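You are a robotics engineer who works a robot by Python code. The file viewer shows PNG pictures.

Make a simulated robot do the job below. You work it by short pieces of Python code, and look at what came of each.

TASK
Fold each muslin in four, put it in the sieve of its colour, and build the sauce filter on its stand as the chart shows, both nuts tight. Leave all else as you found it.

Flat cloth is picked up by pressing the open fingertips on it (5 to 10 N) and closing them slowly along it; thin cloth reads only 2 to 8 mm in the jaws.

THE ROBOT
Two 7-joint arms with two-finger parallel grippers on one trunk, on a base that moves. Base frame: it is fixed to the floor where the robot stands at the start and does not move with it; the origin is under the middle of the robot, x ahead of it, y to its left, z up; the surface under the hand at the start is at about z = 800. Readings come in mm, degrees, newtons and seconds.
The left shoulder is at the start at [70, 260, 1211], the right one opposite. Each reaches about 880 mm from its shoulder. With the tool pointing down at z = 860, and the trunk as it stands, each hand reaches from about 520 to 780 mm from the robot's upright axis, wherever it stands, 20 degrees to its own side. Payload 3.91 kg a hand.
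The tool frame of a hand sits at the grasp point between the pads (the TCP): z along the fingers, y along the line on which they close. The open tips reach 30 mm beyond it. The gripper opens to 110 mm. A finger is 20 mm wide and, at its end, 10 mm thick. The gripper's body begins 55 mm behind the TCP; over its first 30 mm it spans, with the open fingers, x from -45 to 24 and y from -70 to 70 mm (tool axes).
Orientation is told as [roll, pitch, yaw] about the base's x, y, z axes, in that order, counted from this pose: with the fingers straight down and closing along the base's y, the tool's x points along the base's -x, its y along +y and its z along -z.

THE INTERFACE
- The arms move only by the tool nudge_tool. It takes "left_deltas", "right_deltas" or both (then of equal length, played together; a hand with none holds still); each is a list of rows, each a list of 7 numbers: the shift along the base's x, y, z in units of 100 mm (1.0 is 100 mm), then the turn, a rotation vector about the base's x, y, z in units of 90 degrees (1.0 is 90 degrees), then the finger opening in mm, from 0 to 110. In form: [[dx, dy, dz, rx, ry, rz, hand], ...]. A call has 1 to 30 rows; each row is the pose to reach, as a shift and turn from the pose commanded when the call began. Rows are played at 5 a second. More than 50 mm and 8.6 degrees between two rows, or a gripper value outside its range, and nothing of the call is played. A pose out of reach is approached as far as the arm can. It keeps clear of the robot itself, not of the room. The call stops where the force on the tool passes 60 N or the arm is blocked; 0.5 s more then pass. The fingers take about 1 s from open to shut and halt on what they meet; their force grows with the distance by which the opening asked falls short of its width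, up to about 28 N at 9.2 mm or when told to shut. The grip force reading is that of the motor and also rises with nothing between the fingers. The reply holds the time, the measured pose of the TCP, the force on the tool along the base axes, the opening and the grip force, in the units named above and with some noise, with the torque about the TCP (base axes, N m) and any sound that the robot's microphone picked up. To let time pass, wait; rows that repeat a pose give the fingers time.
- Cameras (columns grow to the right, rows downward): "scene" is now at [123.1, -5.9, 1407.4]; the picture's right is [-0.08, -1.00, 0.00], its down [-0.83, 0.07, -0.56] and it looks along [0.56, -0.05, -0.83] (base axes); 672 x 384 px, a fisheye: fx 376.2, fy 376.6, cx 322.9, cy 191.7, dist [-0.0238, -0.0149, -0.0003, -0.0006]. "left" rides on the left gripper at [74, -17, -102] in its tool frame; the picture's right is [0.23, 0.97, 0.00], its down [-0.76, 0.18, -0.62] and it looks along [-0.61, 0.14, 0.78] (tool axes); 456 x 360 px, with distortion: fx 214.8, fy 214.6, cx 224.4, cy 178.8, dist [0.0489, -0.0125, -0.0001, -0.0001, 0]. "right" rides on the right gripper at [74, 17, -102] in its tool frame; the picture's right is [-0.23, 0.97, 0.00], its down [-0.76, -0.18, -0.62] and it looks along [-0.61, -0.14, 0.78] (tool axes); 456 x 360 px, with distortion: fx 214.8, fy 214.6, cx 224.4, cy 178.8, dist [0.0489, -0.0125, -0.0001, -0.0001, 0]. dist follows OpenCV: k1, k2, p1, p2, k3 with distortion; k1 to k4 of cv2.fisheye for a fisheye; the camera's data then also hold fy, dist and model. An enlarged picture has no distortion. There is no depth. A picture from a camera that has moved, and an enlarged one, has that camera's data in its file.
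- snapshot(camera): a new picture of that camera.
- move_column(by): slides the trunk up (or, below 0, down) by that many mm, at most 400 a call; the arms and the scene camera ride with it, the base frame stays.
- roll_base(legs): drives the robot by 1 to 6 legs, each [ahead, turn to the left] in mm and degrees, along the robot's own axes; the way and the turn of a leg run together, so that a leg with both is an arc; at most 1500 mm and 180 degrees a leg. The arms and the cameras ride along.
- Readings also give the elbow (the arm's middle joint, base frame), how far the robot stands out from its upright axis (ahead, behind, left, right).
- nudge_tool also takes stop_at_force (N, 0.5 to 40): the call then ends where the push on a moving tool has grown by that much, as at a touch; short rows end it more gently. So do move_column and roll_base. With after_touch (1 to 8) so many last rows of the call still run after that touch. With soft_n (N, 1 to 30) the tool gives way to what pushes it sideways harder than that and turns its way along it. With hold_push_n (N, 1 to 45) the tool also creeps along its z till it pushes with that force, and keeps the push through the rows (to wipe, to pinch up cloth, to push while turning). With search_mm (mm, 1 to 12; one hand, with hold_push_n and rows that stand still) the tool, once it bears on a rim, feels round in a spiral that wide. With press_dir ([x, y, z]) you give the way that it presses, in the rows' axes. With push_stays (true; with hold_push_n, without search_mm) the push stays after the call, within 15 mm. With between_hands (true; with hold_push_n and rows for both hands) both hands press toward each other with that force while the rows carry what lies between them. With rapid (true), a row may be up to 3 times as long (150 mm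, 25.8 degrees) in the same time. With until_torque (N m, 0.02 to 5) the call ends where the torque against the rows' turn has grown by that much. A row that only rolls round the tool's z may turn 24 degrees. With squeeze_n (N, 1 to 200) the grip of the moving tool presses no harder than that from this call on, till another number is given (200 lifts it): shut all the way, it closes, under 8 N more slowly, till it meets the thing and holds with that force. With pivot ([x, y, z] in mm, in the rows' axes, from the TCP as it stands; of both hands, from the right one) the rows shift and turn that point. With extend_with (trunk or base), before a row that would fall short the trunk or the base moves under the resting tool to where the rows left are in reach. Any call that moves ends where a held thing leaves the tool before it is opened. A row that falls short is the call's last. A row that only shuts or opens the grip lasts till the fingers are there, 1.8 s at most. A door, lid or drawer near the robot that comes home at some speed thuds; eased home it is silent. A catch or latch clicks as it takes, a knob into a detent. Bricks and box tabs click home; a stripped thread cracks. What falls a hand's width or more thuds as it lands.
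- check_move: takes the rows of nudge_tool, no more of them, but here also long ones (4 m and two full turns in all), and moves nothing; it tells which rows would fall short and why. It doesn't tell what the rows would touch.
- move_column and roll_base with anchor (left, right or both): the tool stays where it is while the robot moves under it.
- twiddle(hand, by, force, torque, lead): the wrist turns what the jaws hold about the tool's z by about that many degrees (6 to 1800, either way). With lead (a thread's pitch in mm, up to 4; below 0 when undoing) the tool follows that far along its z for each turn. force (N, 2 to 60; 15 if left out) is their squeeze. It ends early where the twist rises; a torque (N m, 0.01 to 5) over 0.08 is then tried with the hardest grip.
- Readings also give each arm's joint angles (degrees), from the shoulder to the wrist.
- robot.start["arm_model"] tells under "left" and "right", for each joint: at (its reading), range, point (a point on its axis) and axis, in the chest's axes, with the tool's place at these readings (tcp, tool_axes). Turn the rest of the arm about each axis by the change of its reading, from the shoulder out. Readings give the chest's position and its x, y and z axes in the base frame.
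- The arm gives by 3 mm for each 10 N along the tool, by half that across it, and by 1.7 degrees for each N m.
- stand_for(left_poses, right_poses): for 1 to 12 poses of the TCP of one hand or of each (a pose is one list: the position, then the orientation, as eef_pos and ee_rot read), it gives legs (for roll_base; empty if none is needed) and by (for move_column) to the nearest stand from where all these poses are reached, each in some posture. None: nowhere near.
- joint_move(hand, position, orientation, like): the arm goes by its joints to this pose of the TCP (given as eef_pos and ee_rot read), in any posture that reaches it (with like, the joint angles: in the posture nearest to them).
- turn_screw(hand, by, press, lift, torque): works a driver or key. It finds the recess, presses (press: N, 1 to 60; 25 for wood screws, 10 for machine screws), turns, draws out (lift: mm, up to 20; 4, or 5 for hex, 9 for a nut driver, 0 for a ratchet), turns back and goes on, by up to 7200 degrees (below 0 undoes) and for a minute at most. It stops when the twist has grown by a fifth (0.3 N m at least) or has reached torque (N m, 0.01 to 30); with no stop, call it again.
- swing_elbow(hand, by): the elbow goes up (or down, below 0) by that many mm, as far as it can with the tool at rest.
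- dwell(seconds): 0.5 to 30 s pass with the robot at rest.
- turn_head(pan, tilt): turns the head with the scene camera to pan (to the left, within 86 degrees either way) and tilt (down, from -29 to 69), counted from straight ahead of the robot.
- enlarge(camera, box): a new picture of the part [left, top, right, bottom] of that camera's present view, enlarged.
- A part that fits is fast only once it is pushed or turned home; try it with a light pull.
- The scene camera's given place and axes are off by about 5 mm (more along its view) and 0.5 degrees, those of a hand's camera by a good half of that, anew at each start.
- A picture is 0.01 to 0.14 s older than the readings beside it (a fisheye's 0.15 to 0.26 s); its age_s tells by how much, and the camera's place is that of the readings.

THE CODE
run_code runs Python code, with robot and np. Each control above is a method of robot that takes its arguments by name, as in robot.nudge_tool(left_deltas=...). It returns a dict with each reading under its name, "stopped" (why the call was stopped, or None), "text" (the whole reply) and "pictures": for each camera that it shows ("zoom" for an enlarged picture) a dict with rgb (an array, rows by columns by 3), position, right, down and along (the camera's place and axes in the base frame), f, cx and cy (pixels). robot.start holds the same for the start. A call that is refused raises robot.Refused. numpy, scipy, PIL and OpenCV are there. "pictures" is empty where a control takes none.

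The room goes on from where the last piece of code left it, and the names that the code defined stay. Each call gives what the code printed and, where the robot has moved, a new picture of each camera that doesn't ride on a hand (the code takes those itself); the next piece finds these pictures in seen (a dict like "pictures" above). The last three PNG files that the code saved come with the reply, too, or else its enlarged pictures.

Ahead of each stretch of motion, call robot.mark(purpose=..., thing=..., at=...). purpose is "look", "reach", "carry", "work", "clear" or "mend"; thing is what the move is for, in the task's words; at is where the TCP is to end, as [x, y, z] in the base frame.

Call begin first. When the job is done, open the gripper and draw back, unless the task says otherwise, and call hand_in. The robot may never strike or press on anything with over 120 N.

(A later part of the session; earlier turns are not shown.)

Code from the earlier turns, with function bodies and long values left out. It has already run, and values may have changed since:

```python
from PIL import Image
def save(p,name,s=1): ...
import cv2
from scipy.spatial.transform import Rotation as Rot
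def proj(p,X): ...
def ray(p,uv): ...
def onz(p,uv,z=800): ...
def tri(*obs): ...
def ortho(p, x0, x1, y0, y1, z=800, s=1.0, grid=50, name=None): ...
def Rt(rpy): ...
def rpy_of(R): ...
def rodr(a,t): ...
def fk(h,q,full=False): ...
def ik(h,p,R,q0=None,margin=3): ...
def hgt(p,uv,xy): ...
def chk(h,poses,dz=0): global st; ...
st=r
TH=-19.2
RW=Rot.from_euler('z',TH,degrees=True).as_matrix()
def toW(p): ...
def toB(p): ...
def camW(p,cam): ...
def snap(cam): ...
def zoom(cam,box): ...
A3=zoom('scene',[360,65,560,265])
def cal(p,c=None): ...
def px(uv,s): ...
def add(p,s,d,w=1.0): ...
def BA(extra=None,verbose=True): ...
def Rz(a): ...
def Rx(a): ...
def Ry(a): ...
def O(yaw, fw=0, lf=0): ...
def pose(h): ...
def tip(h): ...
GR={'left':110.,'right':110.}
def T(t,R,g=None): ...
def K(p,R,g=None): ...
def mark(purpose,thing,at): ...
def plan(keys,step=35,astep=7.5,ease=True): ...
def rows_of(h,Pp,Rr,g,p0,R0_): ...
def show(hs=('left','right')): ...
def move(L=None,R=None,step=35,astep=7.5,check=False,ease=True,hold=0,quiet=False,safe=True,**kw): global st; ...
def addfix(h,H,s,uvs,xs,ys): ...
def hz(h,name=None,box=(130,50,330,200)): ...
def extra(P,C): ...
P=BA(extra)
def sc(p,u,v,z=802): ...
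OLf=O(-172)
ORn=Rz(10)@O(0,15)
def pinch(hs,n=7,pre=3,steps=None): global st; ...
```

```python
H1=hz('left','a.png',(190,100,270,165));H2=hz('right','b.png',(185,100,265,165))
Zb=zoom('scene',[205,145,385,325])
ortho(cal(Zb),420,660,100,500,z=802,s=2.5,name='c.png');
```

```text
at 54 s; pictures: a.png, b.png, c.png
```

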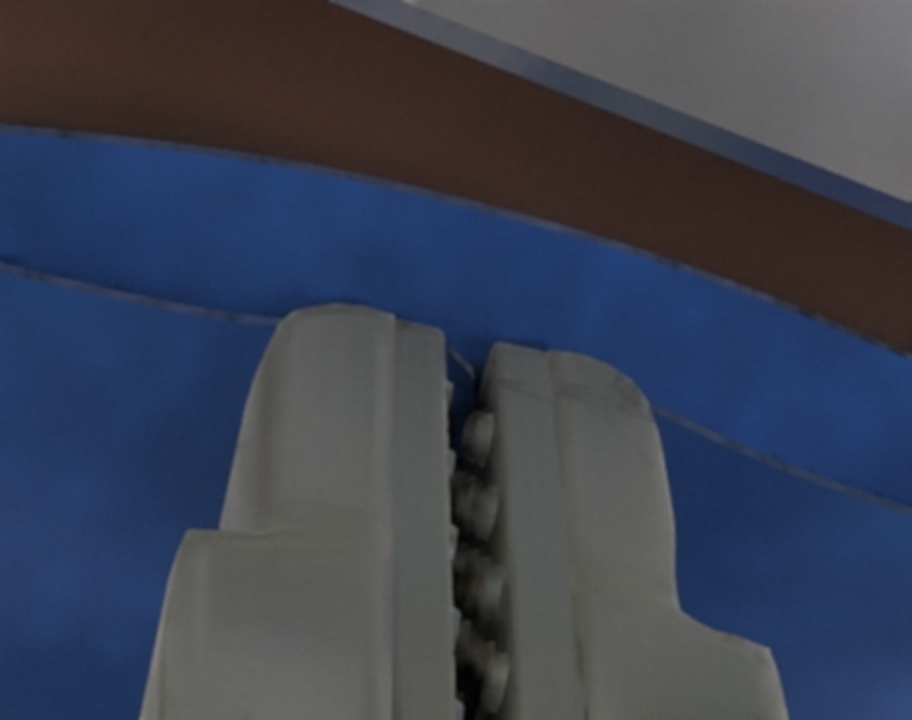

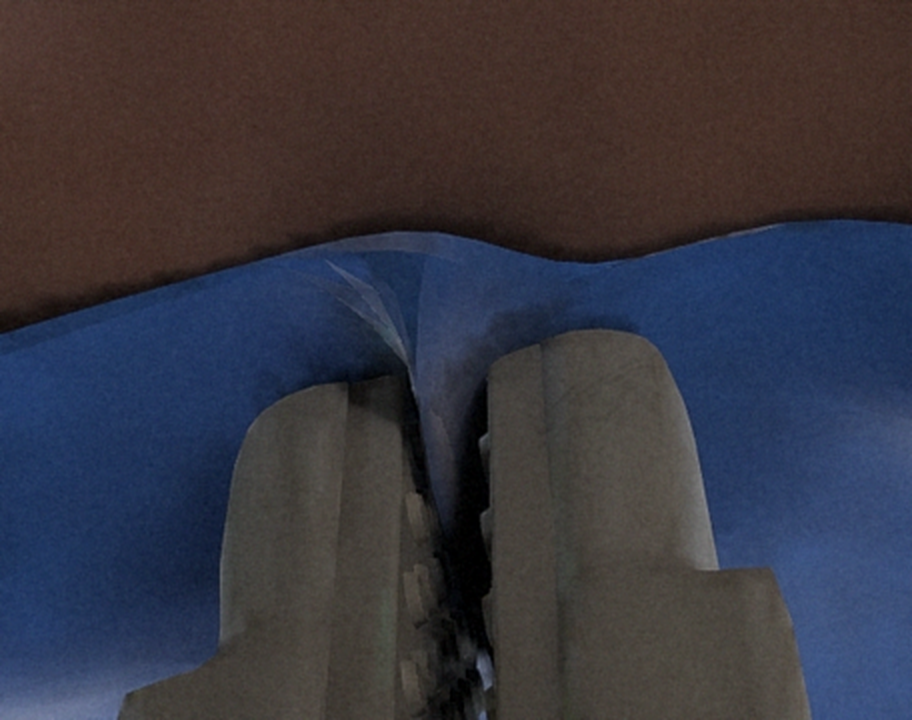

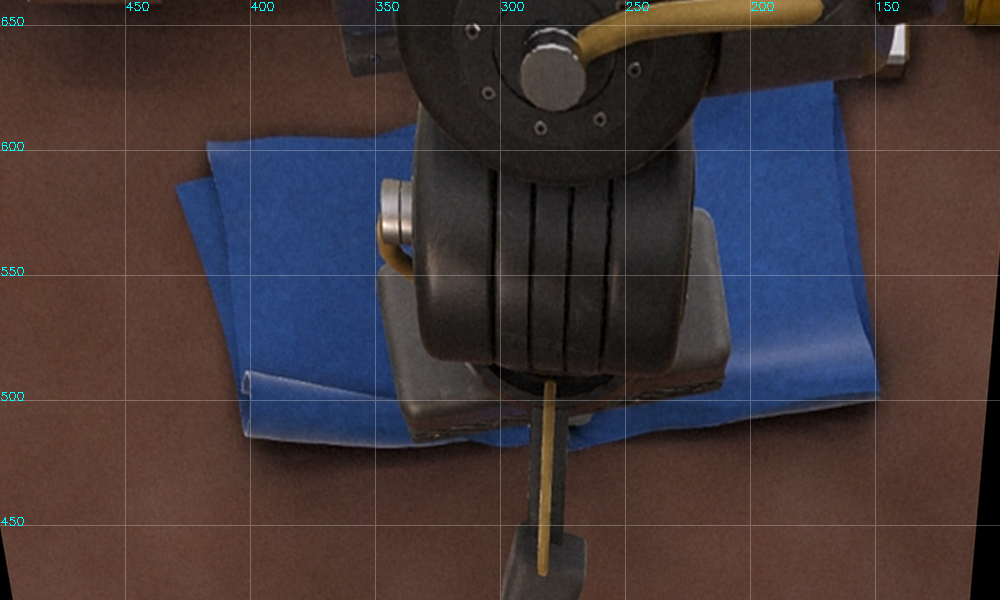

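```python
mark('mend','blue muslin',[570,290,842])
move(L=[T([594,293,805],OLf),T([562,289,805],OLf)],R=[T([492,277,807],ORn),T([459,272,807],ORn)],step=10,quiet=True)
OL2=Rz(8)@O(180,-8)
move(L=[T([562,289,806],OLf,30),T([573,290,813],OL2,38)],step=5)
H1=hz('left','a.png',(130,60,330,200));H2=hz('right','b.png',(60,20,400,230))
Zb=zoom('scene',[205,145,385,325])
ortho(cal(Zb),400,640,100,500,z=802,s=2.5,name='c.png');
```

```text
left tcp [577.  290.6 841.5] tip [572.7 290.  811.8] rpy [ 1.000e-01 -8.300e+00 -1.721e+02] F [-0.2 -0.1  0.1] T [ 0.01 -0.02  0.02] open 37.4 gf 0.0 q [81, -4, -126, 61, -56, 16, -12]
t 57.5 stopped: None ["left joints allow a turn about the tool's z of: [170.0, -210.0]"] chest [  47.  245. 1312.]
at 58 s; pictures: scene, a.png, b.png, c.png
```

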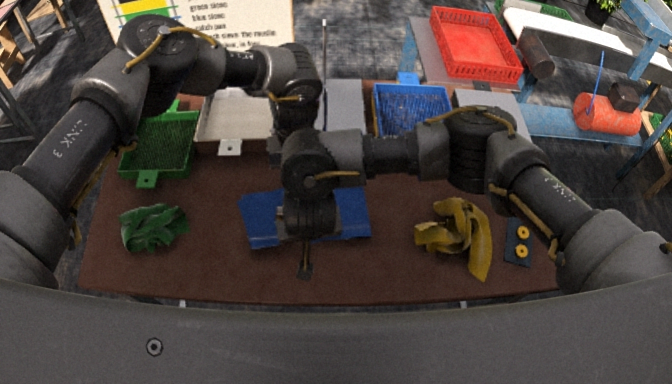

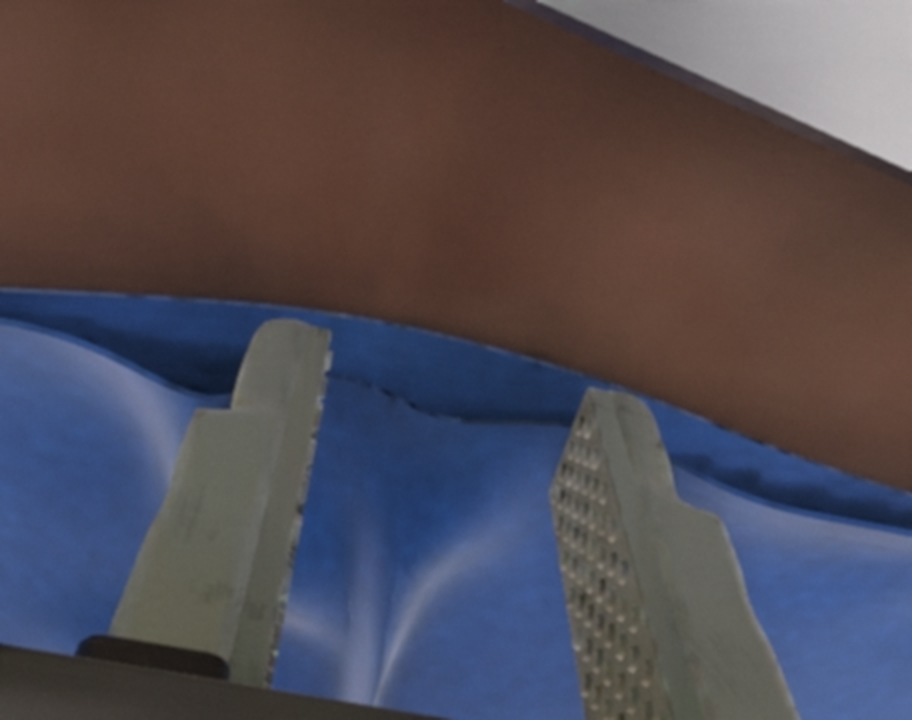

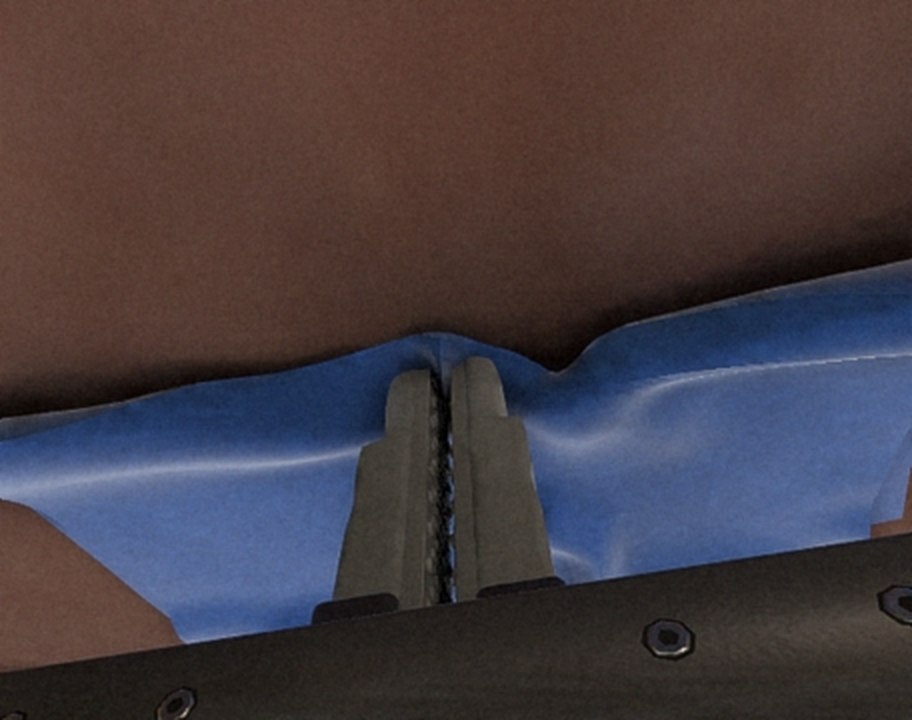

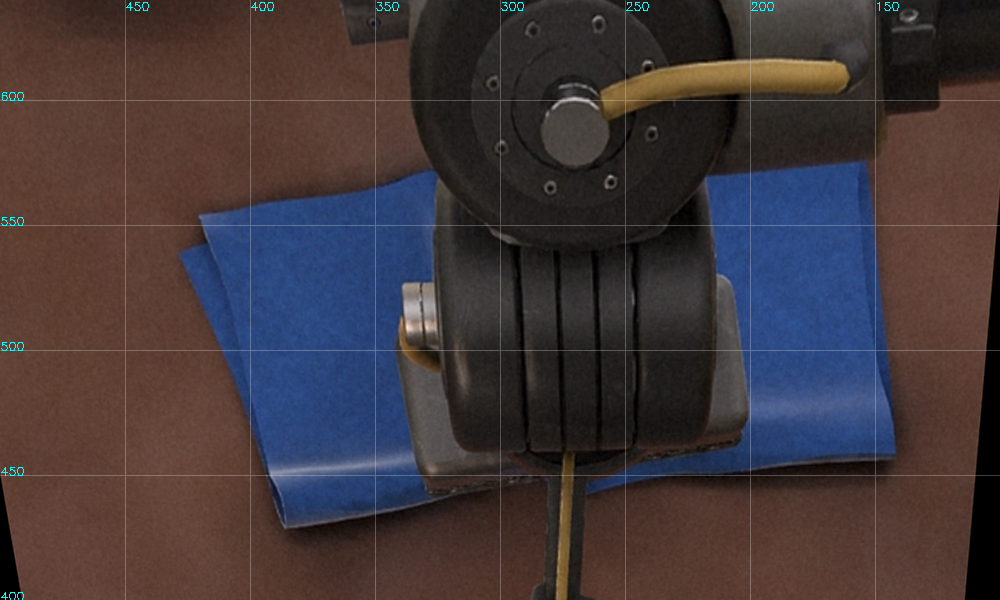

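```python
for uv in [(200,298),(330,315),(460,345),(600,385),(700,418)]: print('bottom',onz(cal(H1),px(uv,2),802).round(1))
for uv in [(200,393),(330,373),(460,420),(560,425),(700,480)]: print('top',onz(cal(H1),px(uv,2),804).round(1))
for uv in [(331,330),(588,388),(550,492)]: print('tip',onz(cal(H1),px(uv,2),813).round(1))
```

```text
bottom [570.3 329.7 802. ]
bottom [575.  310.4 802. ]
bottom [577.7 289.8 802. ]
bottom [579.3 265.9 802. ]
bottom [579.8 247.5 802. ]
top [554.1 326.1 804. ]
top [566.1 307.5 804. ]
top [565.5 284.7 804. ]
top [570.9 269.  804. ]
top [569.5 241.4 804. ]
tip [579.8 310.4 813. ]
tip [584.9 271.9 813. ]
tip [564.  267.9 813. ]
at 58 s; pictures: none, as the robot has not moved
```

```python
mark('mend','blue muslin',[569,290,833])
move(L=[T([566,289,806],OL2)],step=6,ease=False,quiet=True)
pinch(['left'],n=8,pre=3,steps=(.25,.5,.75,1))
H1=hz('left','a.png',(130,60,330,200));H1b=hz('left','b.png',(190,100,270,165))
```

```text
left tcp [569.5 289.5 832.3] tip [565.6 288.8 802.6] rpy [   0.2   -7.6 -172. ] F [-0.1  0.6  8.2] T [ 0.04 -0.04  0.01] open 2.3 gf 28.1 q [80, -4, -126, 62, -55, 14, -11]
t 61.0 stopped: None ["left joints allow a turn about the tool's z of: [170.0, -210.0]"] chest [  46.  245. 1312.]
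at 61 s; pictures: scene, a.png, b.png
```

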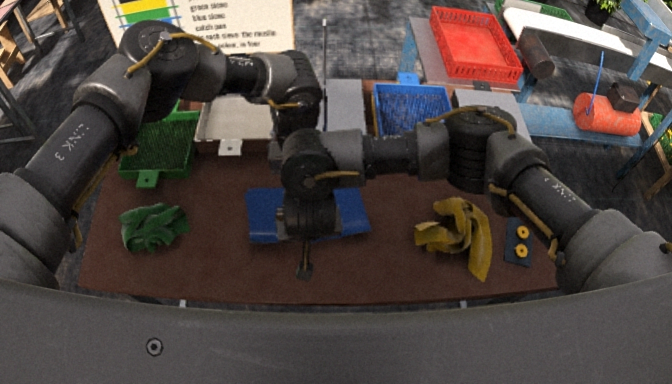

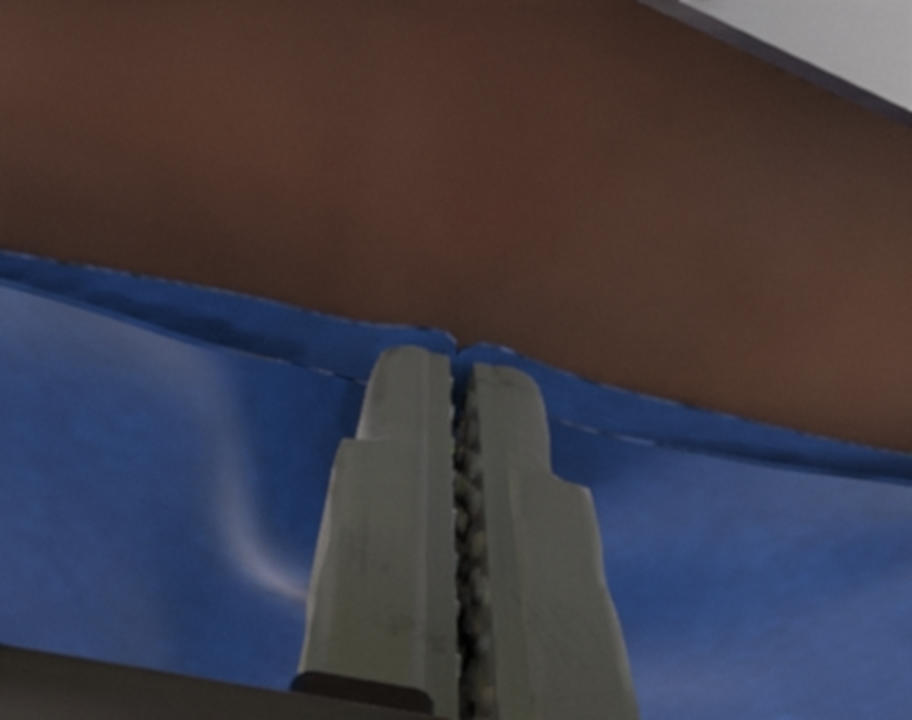

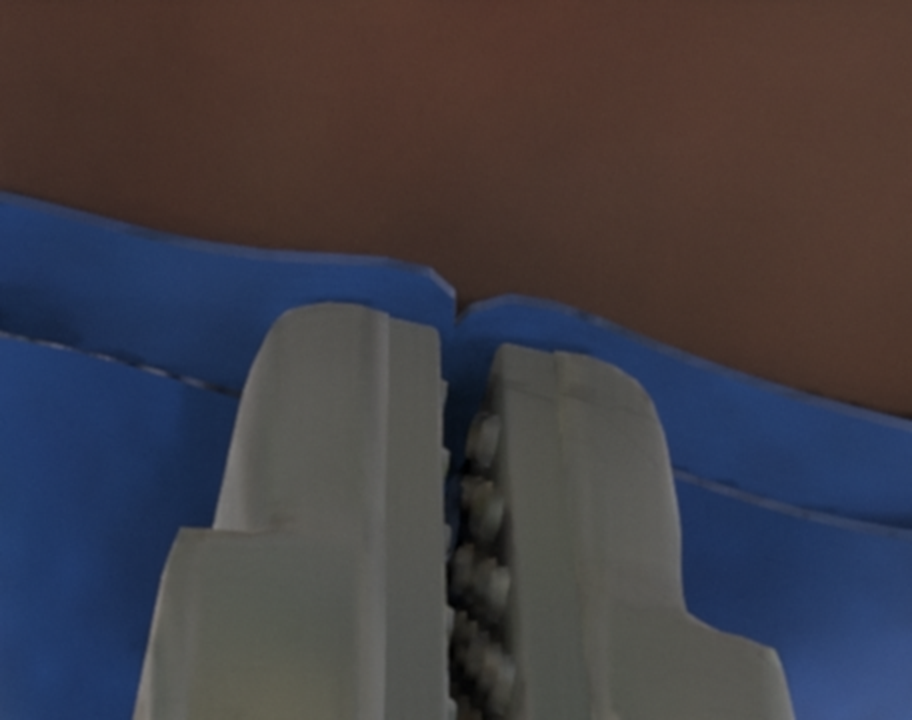

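```python
def pair(c,ang,z,half=53.5,fw=0,lean=12):
    # two tips about centre c; ang=0: side by side (left at +v), cameras outward; ang=-90: left is the far one
    Z=Rz(ang);c=np.array([c[0],c[1],z],float)
    return T(c+Z@[0,half,0],Z@O(-90,fw,-lean)),T(c-Z@[0,half,0],Z@O(90,fw,lean))
print(np.linalg.norm(tip('left')-tip('right')))
ks=[pair((512,280),-81,850,54,0,11),pair((510,278),-78,930,54,0,11),pair((505,262),-45,975,54,5,11),pair((500,245),0,990,54,12,11)]
mark('work','blue muslin',[495,305,1019])
move(L=[k[0] for k in ks],R=[k[1] for k in ks],step=[14,20,20,20],astep=6)
H1=hz('left','a.png',(60,0,400,230));H2=hz('right','b.png',(60,0,400,230))
Zb=zoom('scene',[250,100,400,250]);save(Zb,'c.png',1.3)
```

```text
107.35307371527918
Traceback (most recent call last):
  File "code35", line 9, in <module>
    move(L=[k[0] for k in ks],R=[k[1] for k in ks],step=[14,20,20,20],astep=6)
    ~~~~^^^^^^^^^^^^^^^^^^^^^^^^^^^^^^^^^^^^^^^^^^^^^^^^^^^^^^^^^^^^^^^^^^^^^^
  File "code16", line 54, in move
    if 'short' in t: raise RuntimeError('not played: '+t)
                     ^^^^^^^^^^^^^^^^^^^^^^^^^^^^^^^^^^^^
RuntimeError: not played: right hand would fall short: row 2, 3, 4, 5, 6, 7, 8, 9, 10, 11 (row 2: joint 5, 7 at its end (1 is at the shoulder); short by 9.0 mm and 1.0 degrees; another posture of the arm reaches the last pose; with extend_with the robot looks for a place from which the rows are in reach)
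at 61 s; pictures: scene
```

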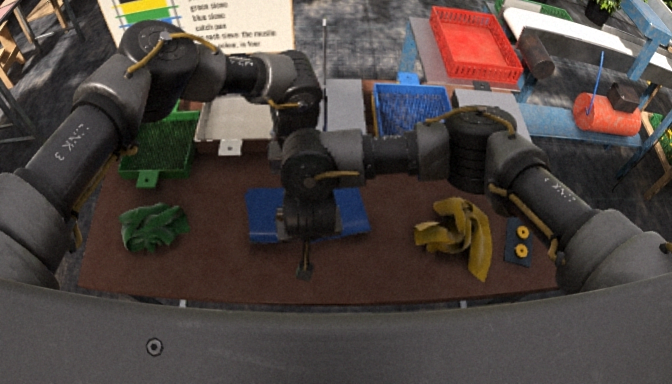

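```python
ks=[pair((514,280),-72,845,54,0,11),pair((516,272),-52,915,54,0,11),pair((512,258),-25,965,54,5,11),pair((505,245),0,985,54,12,11)]
move(L=[k[0] for k in ks],R=[k[1] for k in ks],step=[12,18,20,20],astep=6)
H1=hz('left','a.png',(60,0,400,230));H2=hz('right','b.png',(60,0,400,230))
Zb=zoom('scene',[250,100,400,250]);save(Zb,'c.png',1.3)
```

```text
left tcp [ 498.9  304.7 1010.7] tip [504.8 298.9 981.9] rpy [ 11.7 -11.  -92.3] F [-0.2  0.3  0.4] T [-0.03 -0.   -0.02] open 2.1 gf 27.8 q [92, 16, -102, 118, -70, -18, 99]
right tcp [ 499.6  185.3 1013.7] tip [505.5 191.1 984.9] rpy [-11.9 -10.9  92.5] F [-0.3  0.1  0.2] T [-0.02  0.   -0.04] open 2.1 gf 28.2 q [96, 15, -108, 119, -64, -16, 100]
t 65.0 stopped: None ["left joints allow a turn about the tool's z of: [270.0, -70.0]", "right joints allow a turn about the tool's z of: [70.0, -270.0]"] chest [  47.  245. 1312.]
at 66 s; pictures: scene, a.png, b.png, c.png
```

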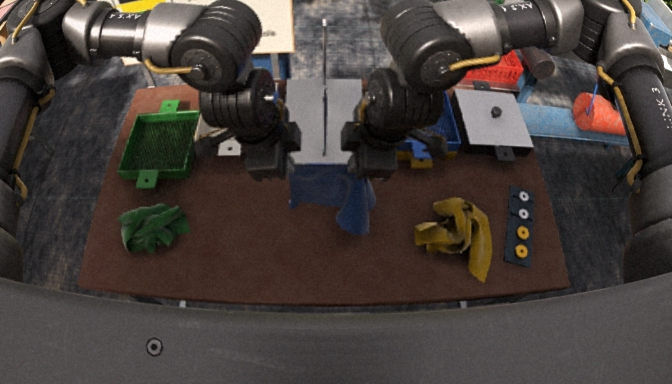

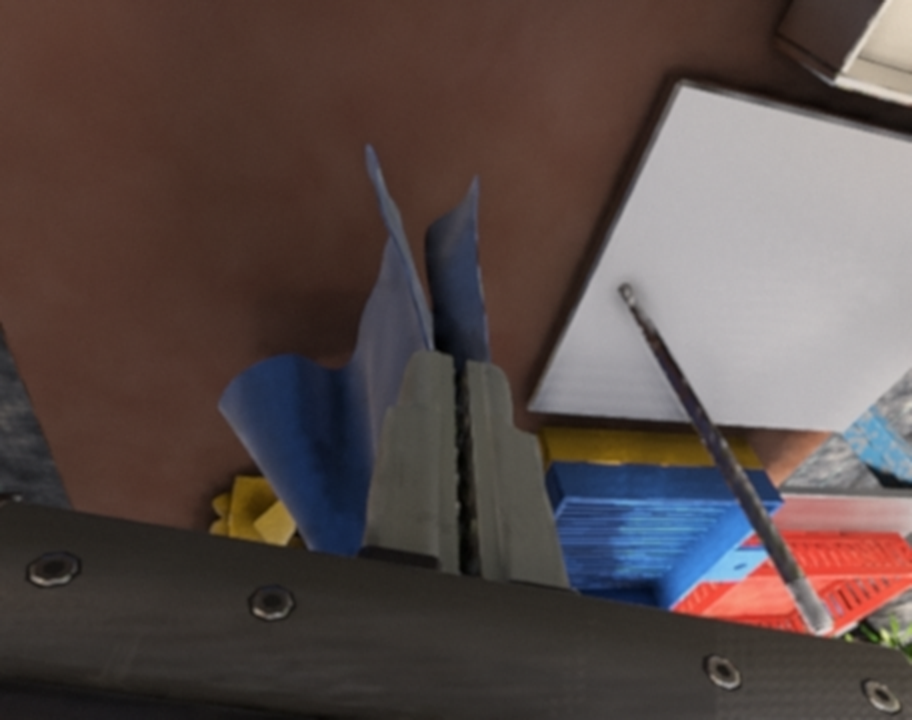

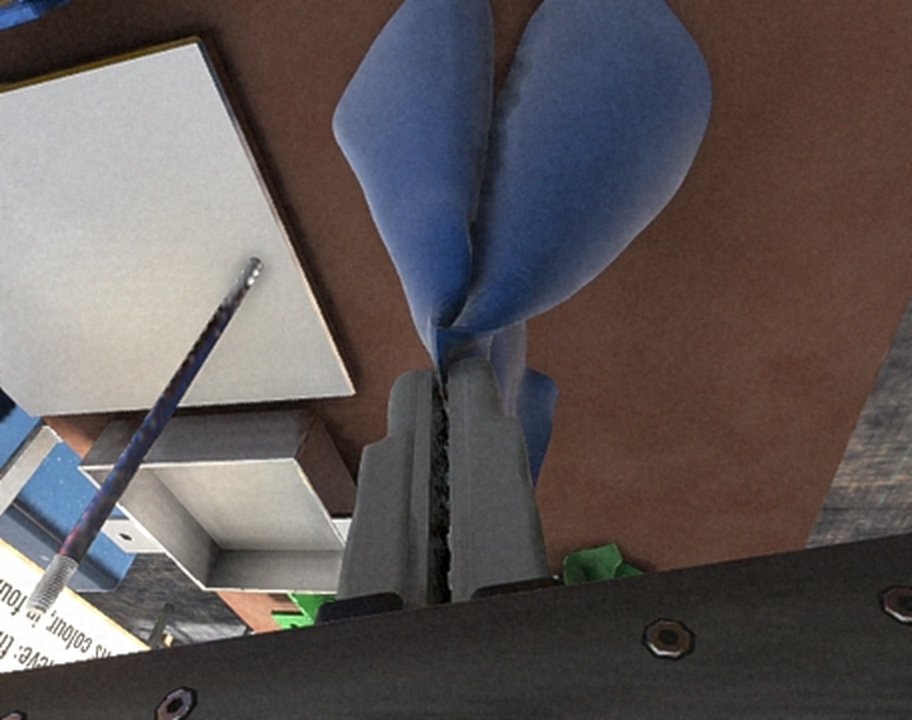

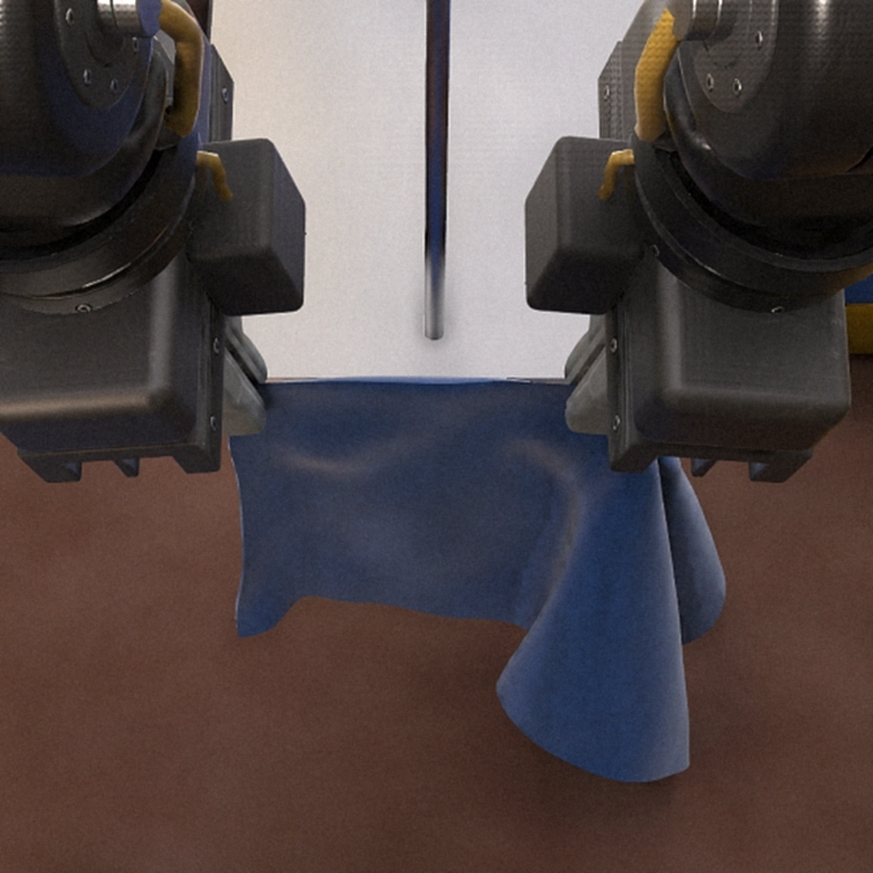

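```python
def chk(h,keys):
    p0,R0_=pose(h)
    rows=[[float(x) for x in np.r_[toB(k[0]-p0)/100,toB(Rot.from_matrix(k[1]@R0_.T).as_rotvec())/(np.pi/2),50]] for k in keys]
    return robot.check_move(**{h+'_deltas':rows})['text']
for x in (220,180,150,120,90,60,30,0):
    print(x,chk('left',[T([450,400,850],O(-90)),T([47+x,300,790],O(-90,-25,-25))])[:200])
save(snap('left'),'a.png',2)
```

```text
220 every row is in reach
180 every row is in reach
150 every row is in reach
120 every row is in reach
90 every row is in reach
60 every row is in reach
30 every row is in reach
0 every row is in reach
at 66 s; pictures: scene, a.png
```

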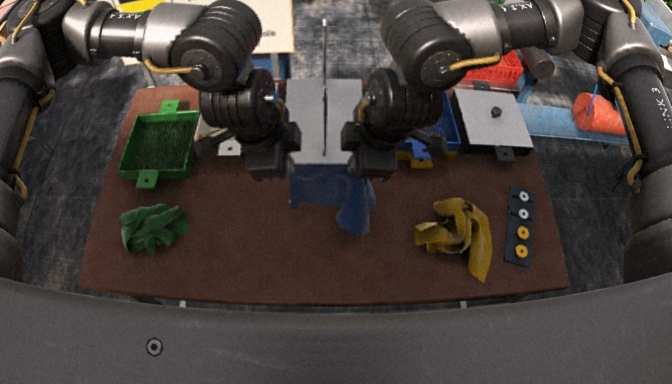

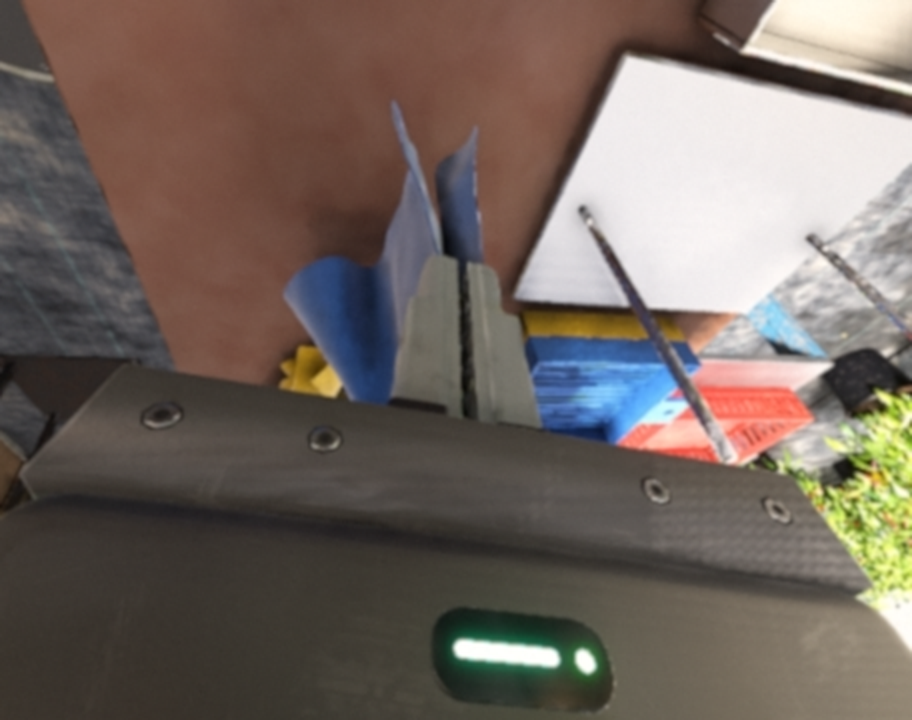

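```python
for x in (0,-30,-60,-90,-120,-160):
    print(x,chk('left',[T([450,400,850],O(-90)),T([47+x,250,790],O(-90,-25,-30))])[:260])
def feas(h,k,base,q0=None,chestz=None):
    # own IK from a base at (u,v,heading in W)
    cz=st['chest position'][2] if chestz is None else chestz
    Z=Rz(base[2]);q,e=ik(h,(k[0]-[base[0],base[1],cz])@Z,Z.T@k[1],st[h+'_joint angles'] if q0 is None else q0,margin=4)
    return round(e,1),q.round().astype(int).tolist()
for base in [(150,245,-20),(180,245,-20),(180,245,-12)]:
    print(base)
    for c,z,fw in [((818,24),1000,15),((815,24),965,15),((750,24),900,15),((685,24),848,15)]:
        a,b=pair(c,0,z,54,fw,11);print(c,feas('left',a,base),feas('right',b,base))
```

```text
0 every row is in reach
-30 every row is in reach
-60 left hand would fall short: row 2 (row 2: the arm would meet the robot's body; short by 31.0 mm and 3.0 degrees; no clear posture reaches the last pose from here; it does with the base -100.0 mm ahead and 0.0 to the left; with extend_with the robot looks for a
-90 left hand would fall short: row 2 (row 2: the arm would meet the robot's body; short by 63.0 mm and 5.0 degrees; no clear posture reaches the last pose from here; it does with the base -100.0 mm ahead and 0.0 to the left; with extend_with the robot looks for a
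-120 left hand would fall short: row 2 (row 2: the arm would meet the robot's body; short by 96.0 mm and 7.0 degrees; no clear posture reaches the last pose from here; it does with the base -100.0 mm ahead and 0.0 to the left; with extend_with the robot looks for a
-160 left hand would fall short: row 2 (row 2: the arm would meet the robot's body; short by 137.0 mm and 9.0 degrees; no clear posture reaches the last pose from here; it does with the base 200.0 mm ahead and 0.0 to the left; with extend_with the robot looks for a
(150, 245, -20)
(818, 24) (np.float64(0.0), [93, 7, -105, 66, -64, -3, 78]) (np.float64(0.0), [91, -5, -113, 32, -59, 24, 25])
(815, 24) (np.float64(0.0), [89, 7, -105, 64, -62, -6, 77]) (np.float64(0.0), [90, -5, -119, 36, -51, 26, 32])
(750, 24) (np.float64(0.0), [83, 7, -107, 76, -60, -17, 85]) (np.float64(0.0), [85, 8, -114, 62, -48, 7, 37])
(685, 24) (np.float64(0.0), [77, 6, -108, 82, -59, -26, 92]) (np.float64(0.0), [82, 14, -118, 77, -41, -3, 43])
(180, 245, -20)
(818, 24) (np.float64(0.0), [94, 8, -105, 74, -65, -6, 85]) (np.float64(0.0), [94, 3, -111, 54, -56, 16, 36])
(815, 24) (np.float64(0.0), [91, 8, -107, 73, -62, -8, 84]) (np.float64(0.0), [90, 3, -109, 52, -56, 13, 32])
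(750, 24) (np.float64(0.0), [84, 7, -108, 82, -61, -19, 92]) (np.float64(0.0), [87, 12, -114, 73, -47, 2, 42])
(685, 24) (np.float64(0.0), [78, 5, -110, 88, -60, -28, 99]) (np.float64(0.0), [81, 18, -115, 85, -43, -9, 44])
(180, 245, -12)
(818, 24) (np.float64(0.0), [94, -5, -109, 61, -62, 1, 79]) (np.float64(0.0), [96, 18, -113, 70, -54, 11, 43])
(815, 24) (np.float64(0.0), [91, -5, -110, 60, -59, -2, 78]) (np.float64(0.0), [94, 17, -116, 70, -49, 10, 44])
(750, 24) (np.float64(0.0), [84, -4, -109, 71, -58, -14, 85]) (np.float64(0.0), [89, 24, -117, 84, -44, -2, 48])
(685, 24) (np.float64(0.0), [78, -5, -111, 78, -58, -24, 92]) (np.float64(0.0), [81, 29, -116, 94, -42, -14, 47])
at 66 s; pictures: scene
```

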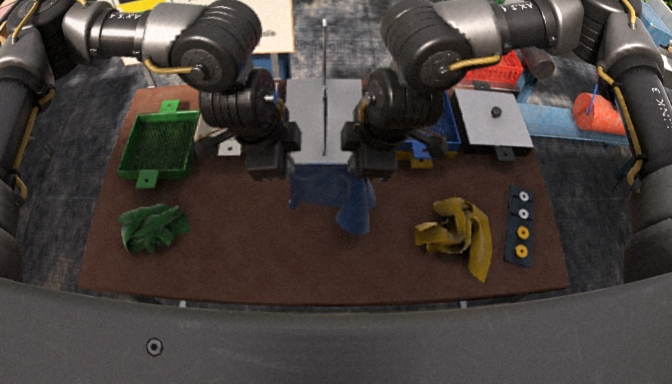

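```python
def basepose():
    b=st['robot x, y, heading'];p=toW([b[0],b[1],0]);return np.array([p[0],p[1],b[2]-TH])
def drive(legs,**kw):
    global st
    st=robot.roll_base(legs=legs,**kw);print('base',basepose().round(1),st['stopped'])
mark('carry','blue muslin',[620,125,1060])
a,b=pair((505,245),0,1030,54,12,11);move(L=[a],R=[b],step=20,quiet=True)
drive([[125,-20]]);show()
```

```text
base [169.7 220.9 -20.3] None
left tcp [ 611.9  126.8 1059.5] tip [ 615.9  119.2 1030.7] rpy [  12.6  -10.8 -112.6] F [-0.1  0.5  0.3] T [-0.05  0.02  0.03] open 2.1 gf 27.9 q [100, 16, -102, 122, -69, -12, 103]
right tcp [ 570.3   14.9 1060.1] tip [ 578.1   18.  1031.3] rpy [-12.4 -10.5  71.9] F [-0.2  0.2  0.3] T [-0.03  0.02  0.01] open 2.1 gf 28.3 q [102, 15, -105, 122, -67, -11, 104]
t 68.8 stopped: None [] chest [ 167.  226. 1312.]
at 69 s; pictures: scene
```

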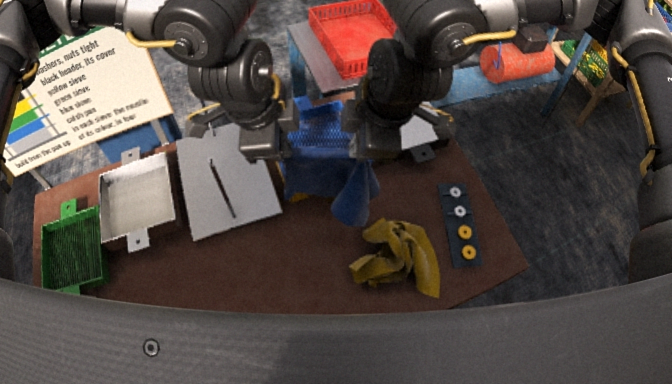

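```python
def overlay(p,pts,name,s=1.5,col=(255,0,0)):
    im=np.array(Image.fromarray(p['rgb']).resize((int(p['rgb'].shape[1]*s),int(p['rgb'].shape[0]*s)),Image.LANCZOS))
    uv=proj(cal(p),np.array(pts))
    for u,v in (uv+.5)*s-.5:
        if 0<=u<im.shape[1] and 0<=v<im.shape[0]:
            cv2.circle(im,(int(round(u*8)),int(round(v*8))),20,col,1,cv2.LINE_AA,3)
    save(im,name)
Zs=zoom('scene',[90,110,300,260]);overlay(Zs,list(P.values()),'a.png')
Zr=zoom('scene',[380,110,520,280]);overlay(Zr,list(P.values()),'b.png')
RODS=[np.array([652.7,237.8]),np.array([885.5,238.3])]
def boxpts(x0,x1,y0,y1,z0,z1,d=10):
    g=[np.linspace(a,b,max(2,int((b-a)/d)+1)) for a,b in ((x0,x1),(y0,y1),(z0,z1))]
    return np.stack(np.meshgrid(*g),-1).reshape(-1,3)
def handpts(h,g):
    cy=-17 if h=='left' else 17
    pts=[boxpts(-24,24,-72,72,-125,-55),boxpts(-48,0,-33,33,-140,-55),boxpts(52,98,cy-24,cy+24,-128,-80),boxpts(20,70,cy-10,cy+10,-165,-110)]
    for s in (1,-1): pts.append(boxpts(-10,10,g/2,g/2+10,10,30,5)*[1,s,1]);pts.append(boxpts(-12,12,g/2,g/2+20,-55,10,6)*[1,s,1])
    a=np.linspace(0,2*np.pi,24);pts.append(np.array([[r*np.cos(t),r*np.sin(t),z] for t in a for r,z in ((45,-130),(45,-150),(58,-170),(60,-190),(58,-210),(50,-230))]))
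    return np.vstack(pts)
def rod_d(X):
    return min((np.sqrt(((X[:,:2]-r)**2).sum(1)+np.maximum(X[:,2]-1026,0)**2)-4).min() for r in RODS)
def chestW(): return toW(st['chest position']),RW.T@np.array(st['chest axes']).T
def clear(L=None,R=None,step=35,astep=7.5):
    keys={h:k for h,k in (('left',L),('right',R)) if k is not None};out,N=plan(keys,step,astep);c,Cx=chestW()
    for h,(Pp,Rr,g) in out.items():
        q=st[h+'_joint angles'];dm=[];da=[];zm=[];es=[]
        for i in range(N):
            X=handpts(h,g[i])@Rr[i].as_matrix().T+Pp[i];dm.append(rod_d(X));zm.append(X[:,2].min())
            q,e=ik(h,(Pp[i]-c)@Cx,Cx.T@Rr[i].as_matrix(),q,margin=2);es.append(e)
            J=fk(h,q,True)[2]@Cx.T+c
            da.append(min(rod_d(J[4:5])-68,rod_d(np.linspace(J[3],J[4],12))-52))
        print(h,'rod-hand %.0f (row %d) rod-arm %.0f (row %d) zmin %.0f ikerr %.1f'%(min(dm),np.argmin(dm),min(da),np.argmin(da),min(zm),max(es)),q.round())
ks=[pair((720,35),-8,1025,54,14,11),pair((812,27),0,995,54,15,11),pair((808,27),0,965,54,15,11),pair((750,27),0,905,54,15,11),pair((684,27),0,850,54,15,11)]
clear(L=[k[0] for k in ks],R=[k[1] for k in ks]);move(L=[k[0] for k in ks],R=[k[1] for k in ks],check=True)
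```

```text
left rod-hand 27 (row 13) rod-arm 80 (row 13) zmin 846 ikerr 0.0 [  80.    8. -113.   91.  -57.  -27.   99.]
right rod-hand 218 (row 1) rod-arm 274 (row 13) zmin 846 ikerr 0.0 [  83.   13. -120.   83.  -40.   -7.   48.]
14 rows: every row is in reach
at 73 s; pictures: scene, a.png, b.png
```

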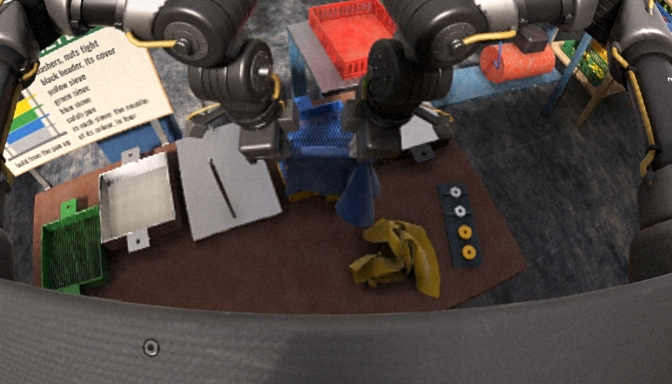

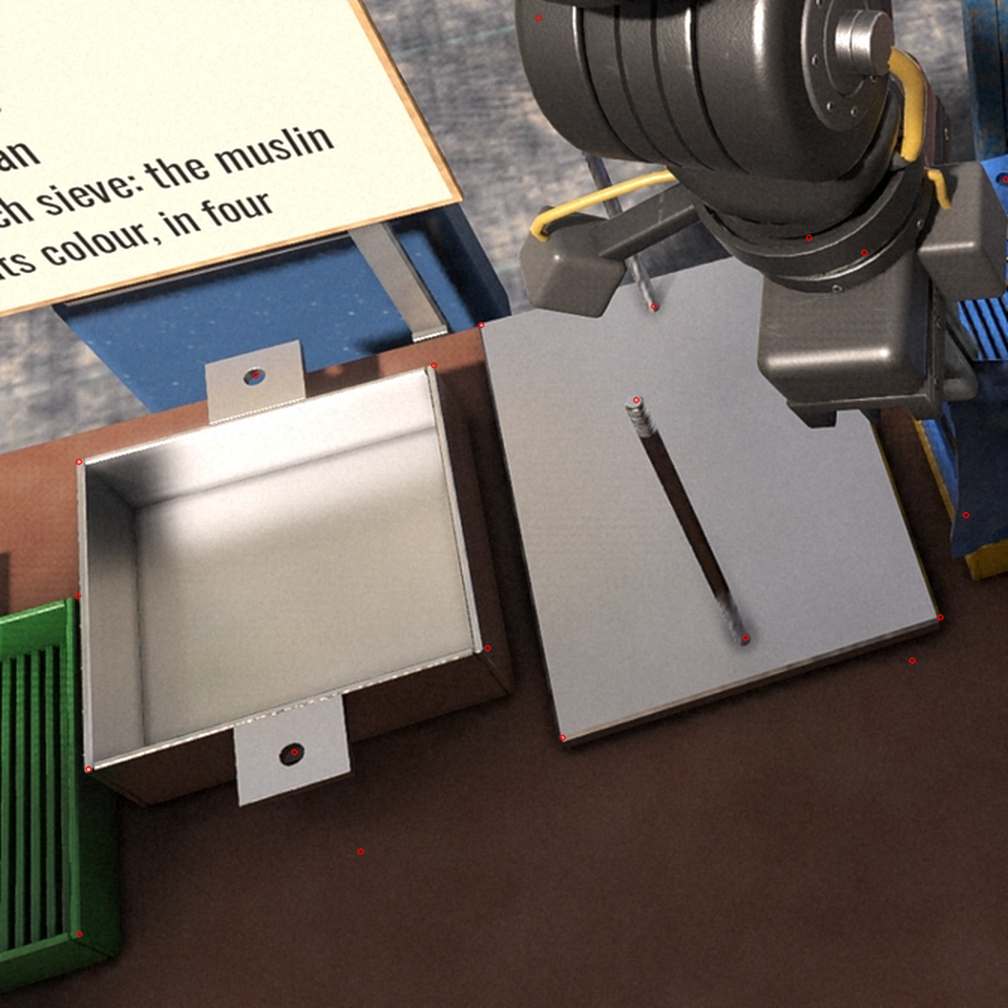

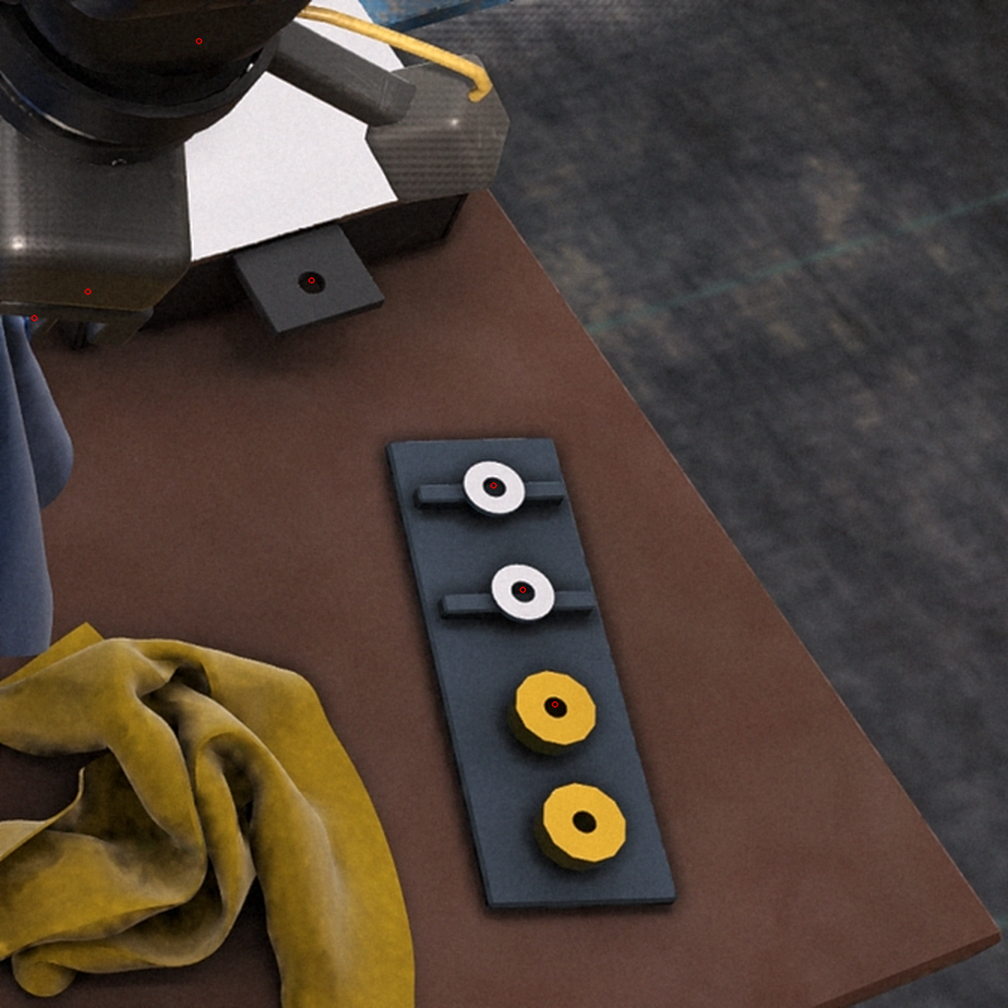

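```python
add(Zs,1.5,dict(pF=(292,754),pR=(254,377),rFt=(635,403),rFb=(742,640),rRb=(655,308),sFL=(563,739),sFR=(941,618),sRL=(481,325)))
add(Zr,1.5,dict(hF=(311,282),w1=(494,487),w2=(523,591),n1=(556,707),n2=(585,821)));add(A3,1.5,dict(n2=(732,901)))
ks=[pair((720,38),-8,1025,54,14,11),pair((812,32),0,998,54,14,11),pair((806,32),0,962,54,14,11)]
mark('carry','blue muslin',[688,90,878])
move(L=[k[0] for k in ks],R=[k[1] for k in ks],step=[18,18,12])
H1=hz('left','a.png',(60,0,400,230));H2=hz('right','b.png',(60,0,400,230))
Zb=zoom('scene',[250,60,410,220]);save(Zb,'c.png',1.3)
```

```text
left tcp [800.5  89.2 989.5] tip [807.5  83.5 960.9] rpy [ 14.1 -10.7 -92.8] F [-0.2 -0.2  0.3] T [ 0.04  0.   -0.02] open 2.1 gf 28.2 q [91, 12, -108, 77, -61, -8, 84]
right tcp [800.2 -30.  989.6] tip [807.4 -24.4 961. ] rpy [-14.3 -10.6  92.5] F [-0.2  0.7  0.9] T [-0.11  0.01 -0.05] open 2.1 gf 28.1 q [91, -1, -116, 50, -52, 17, 38]
t 76.8 stopped: None ["left joints allow a turn about the tool's z of: [270.0, -100.0]", "right joints allow a turn about the tool's z of: [240.0, -230.0]"] chest [ 169.  224. 1312.]
at 77 s; pictures: scene, a.png, b.png, c.png
```

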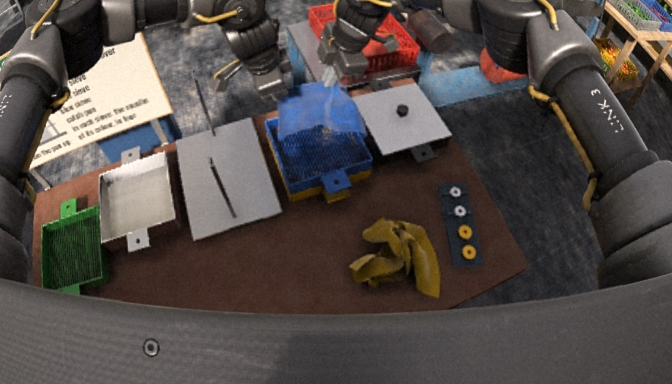

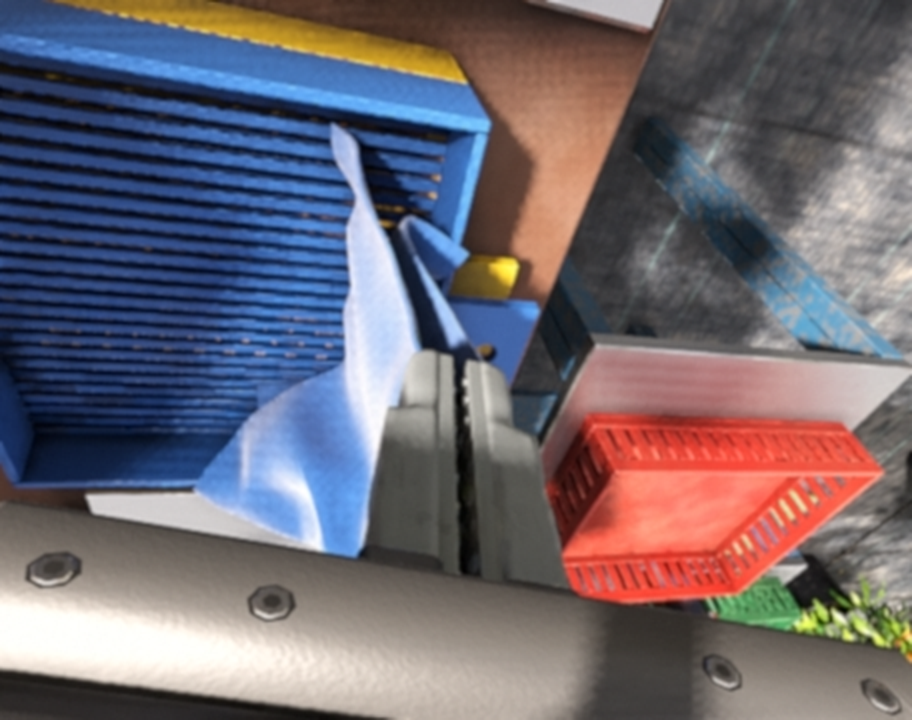

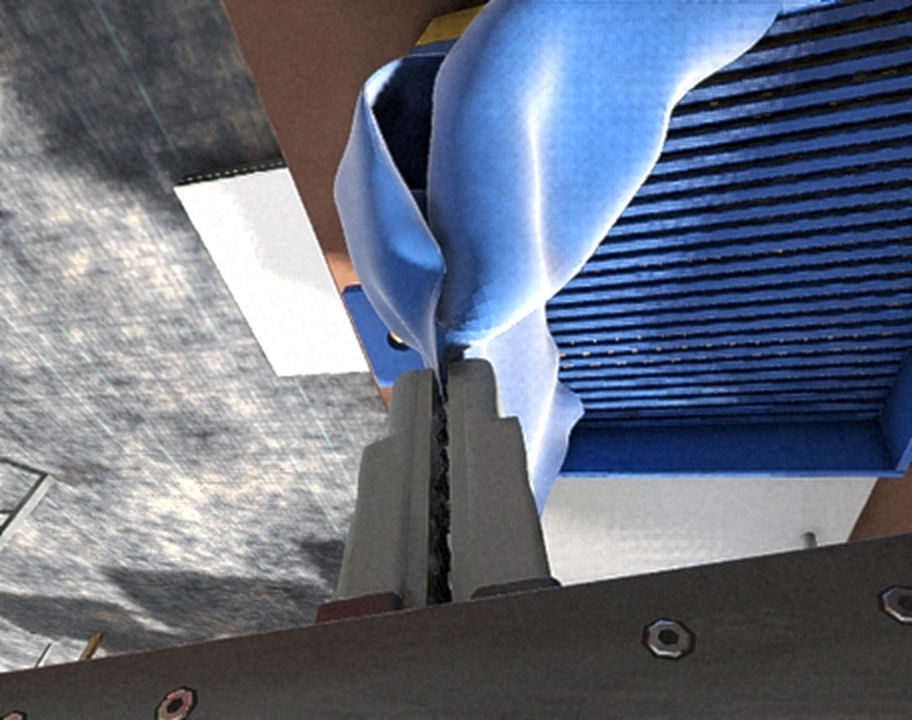

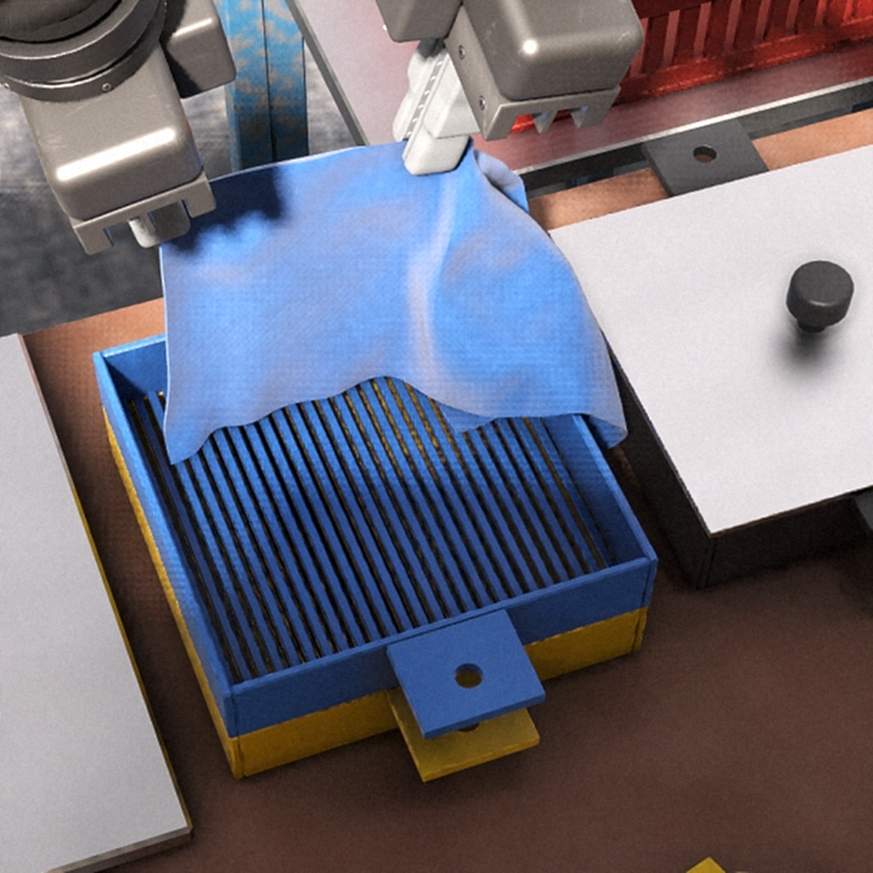

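```python
Hr=snap('right');Hl=snap('left');save(Hr,'a.png',2.2);save(Hl,'b.png',2.2)
for z in (845,860,875): print(z,[onz(cal(Zb),px(uv,1.3),z).round() for uv in [(625,437),(612,447),(585,414),(455,428),(390,377),(175,463)]])
print(tri((cal(Zb),px((175,463),1.3)),(cal(H1),px((333,124),2))))
```

```text
845 [array([730., -91., 845.]), array([727., -83., 845.]), array([748., -79., 845.]), array([760., -23., 845.]), array([797.,  -6., 845.]), array([783.,  97., 845.])]
860 [array([720., -84., 860.]), array([717., -77., 860.]), array([737., -73., 860.]), array([749., -18., 860.]), array([785.,  -2., 860.]), array([771.,  99., 860.])]
875 [array([709., -78., 875.]), array([706., -71., 875.]), array([726., -67., 875.]), array([738., -14., 875.]), array([773.,   2., 875.]), array([760., 101., 875.])]
(array([785.8,  96.8, 841.2]), [0.5, 0.5])
at 77 s; pictures: a.png, b.png
```

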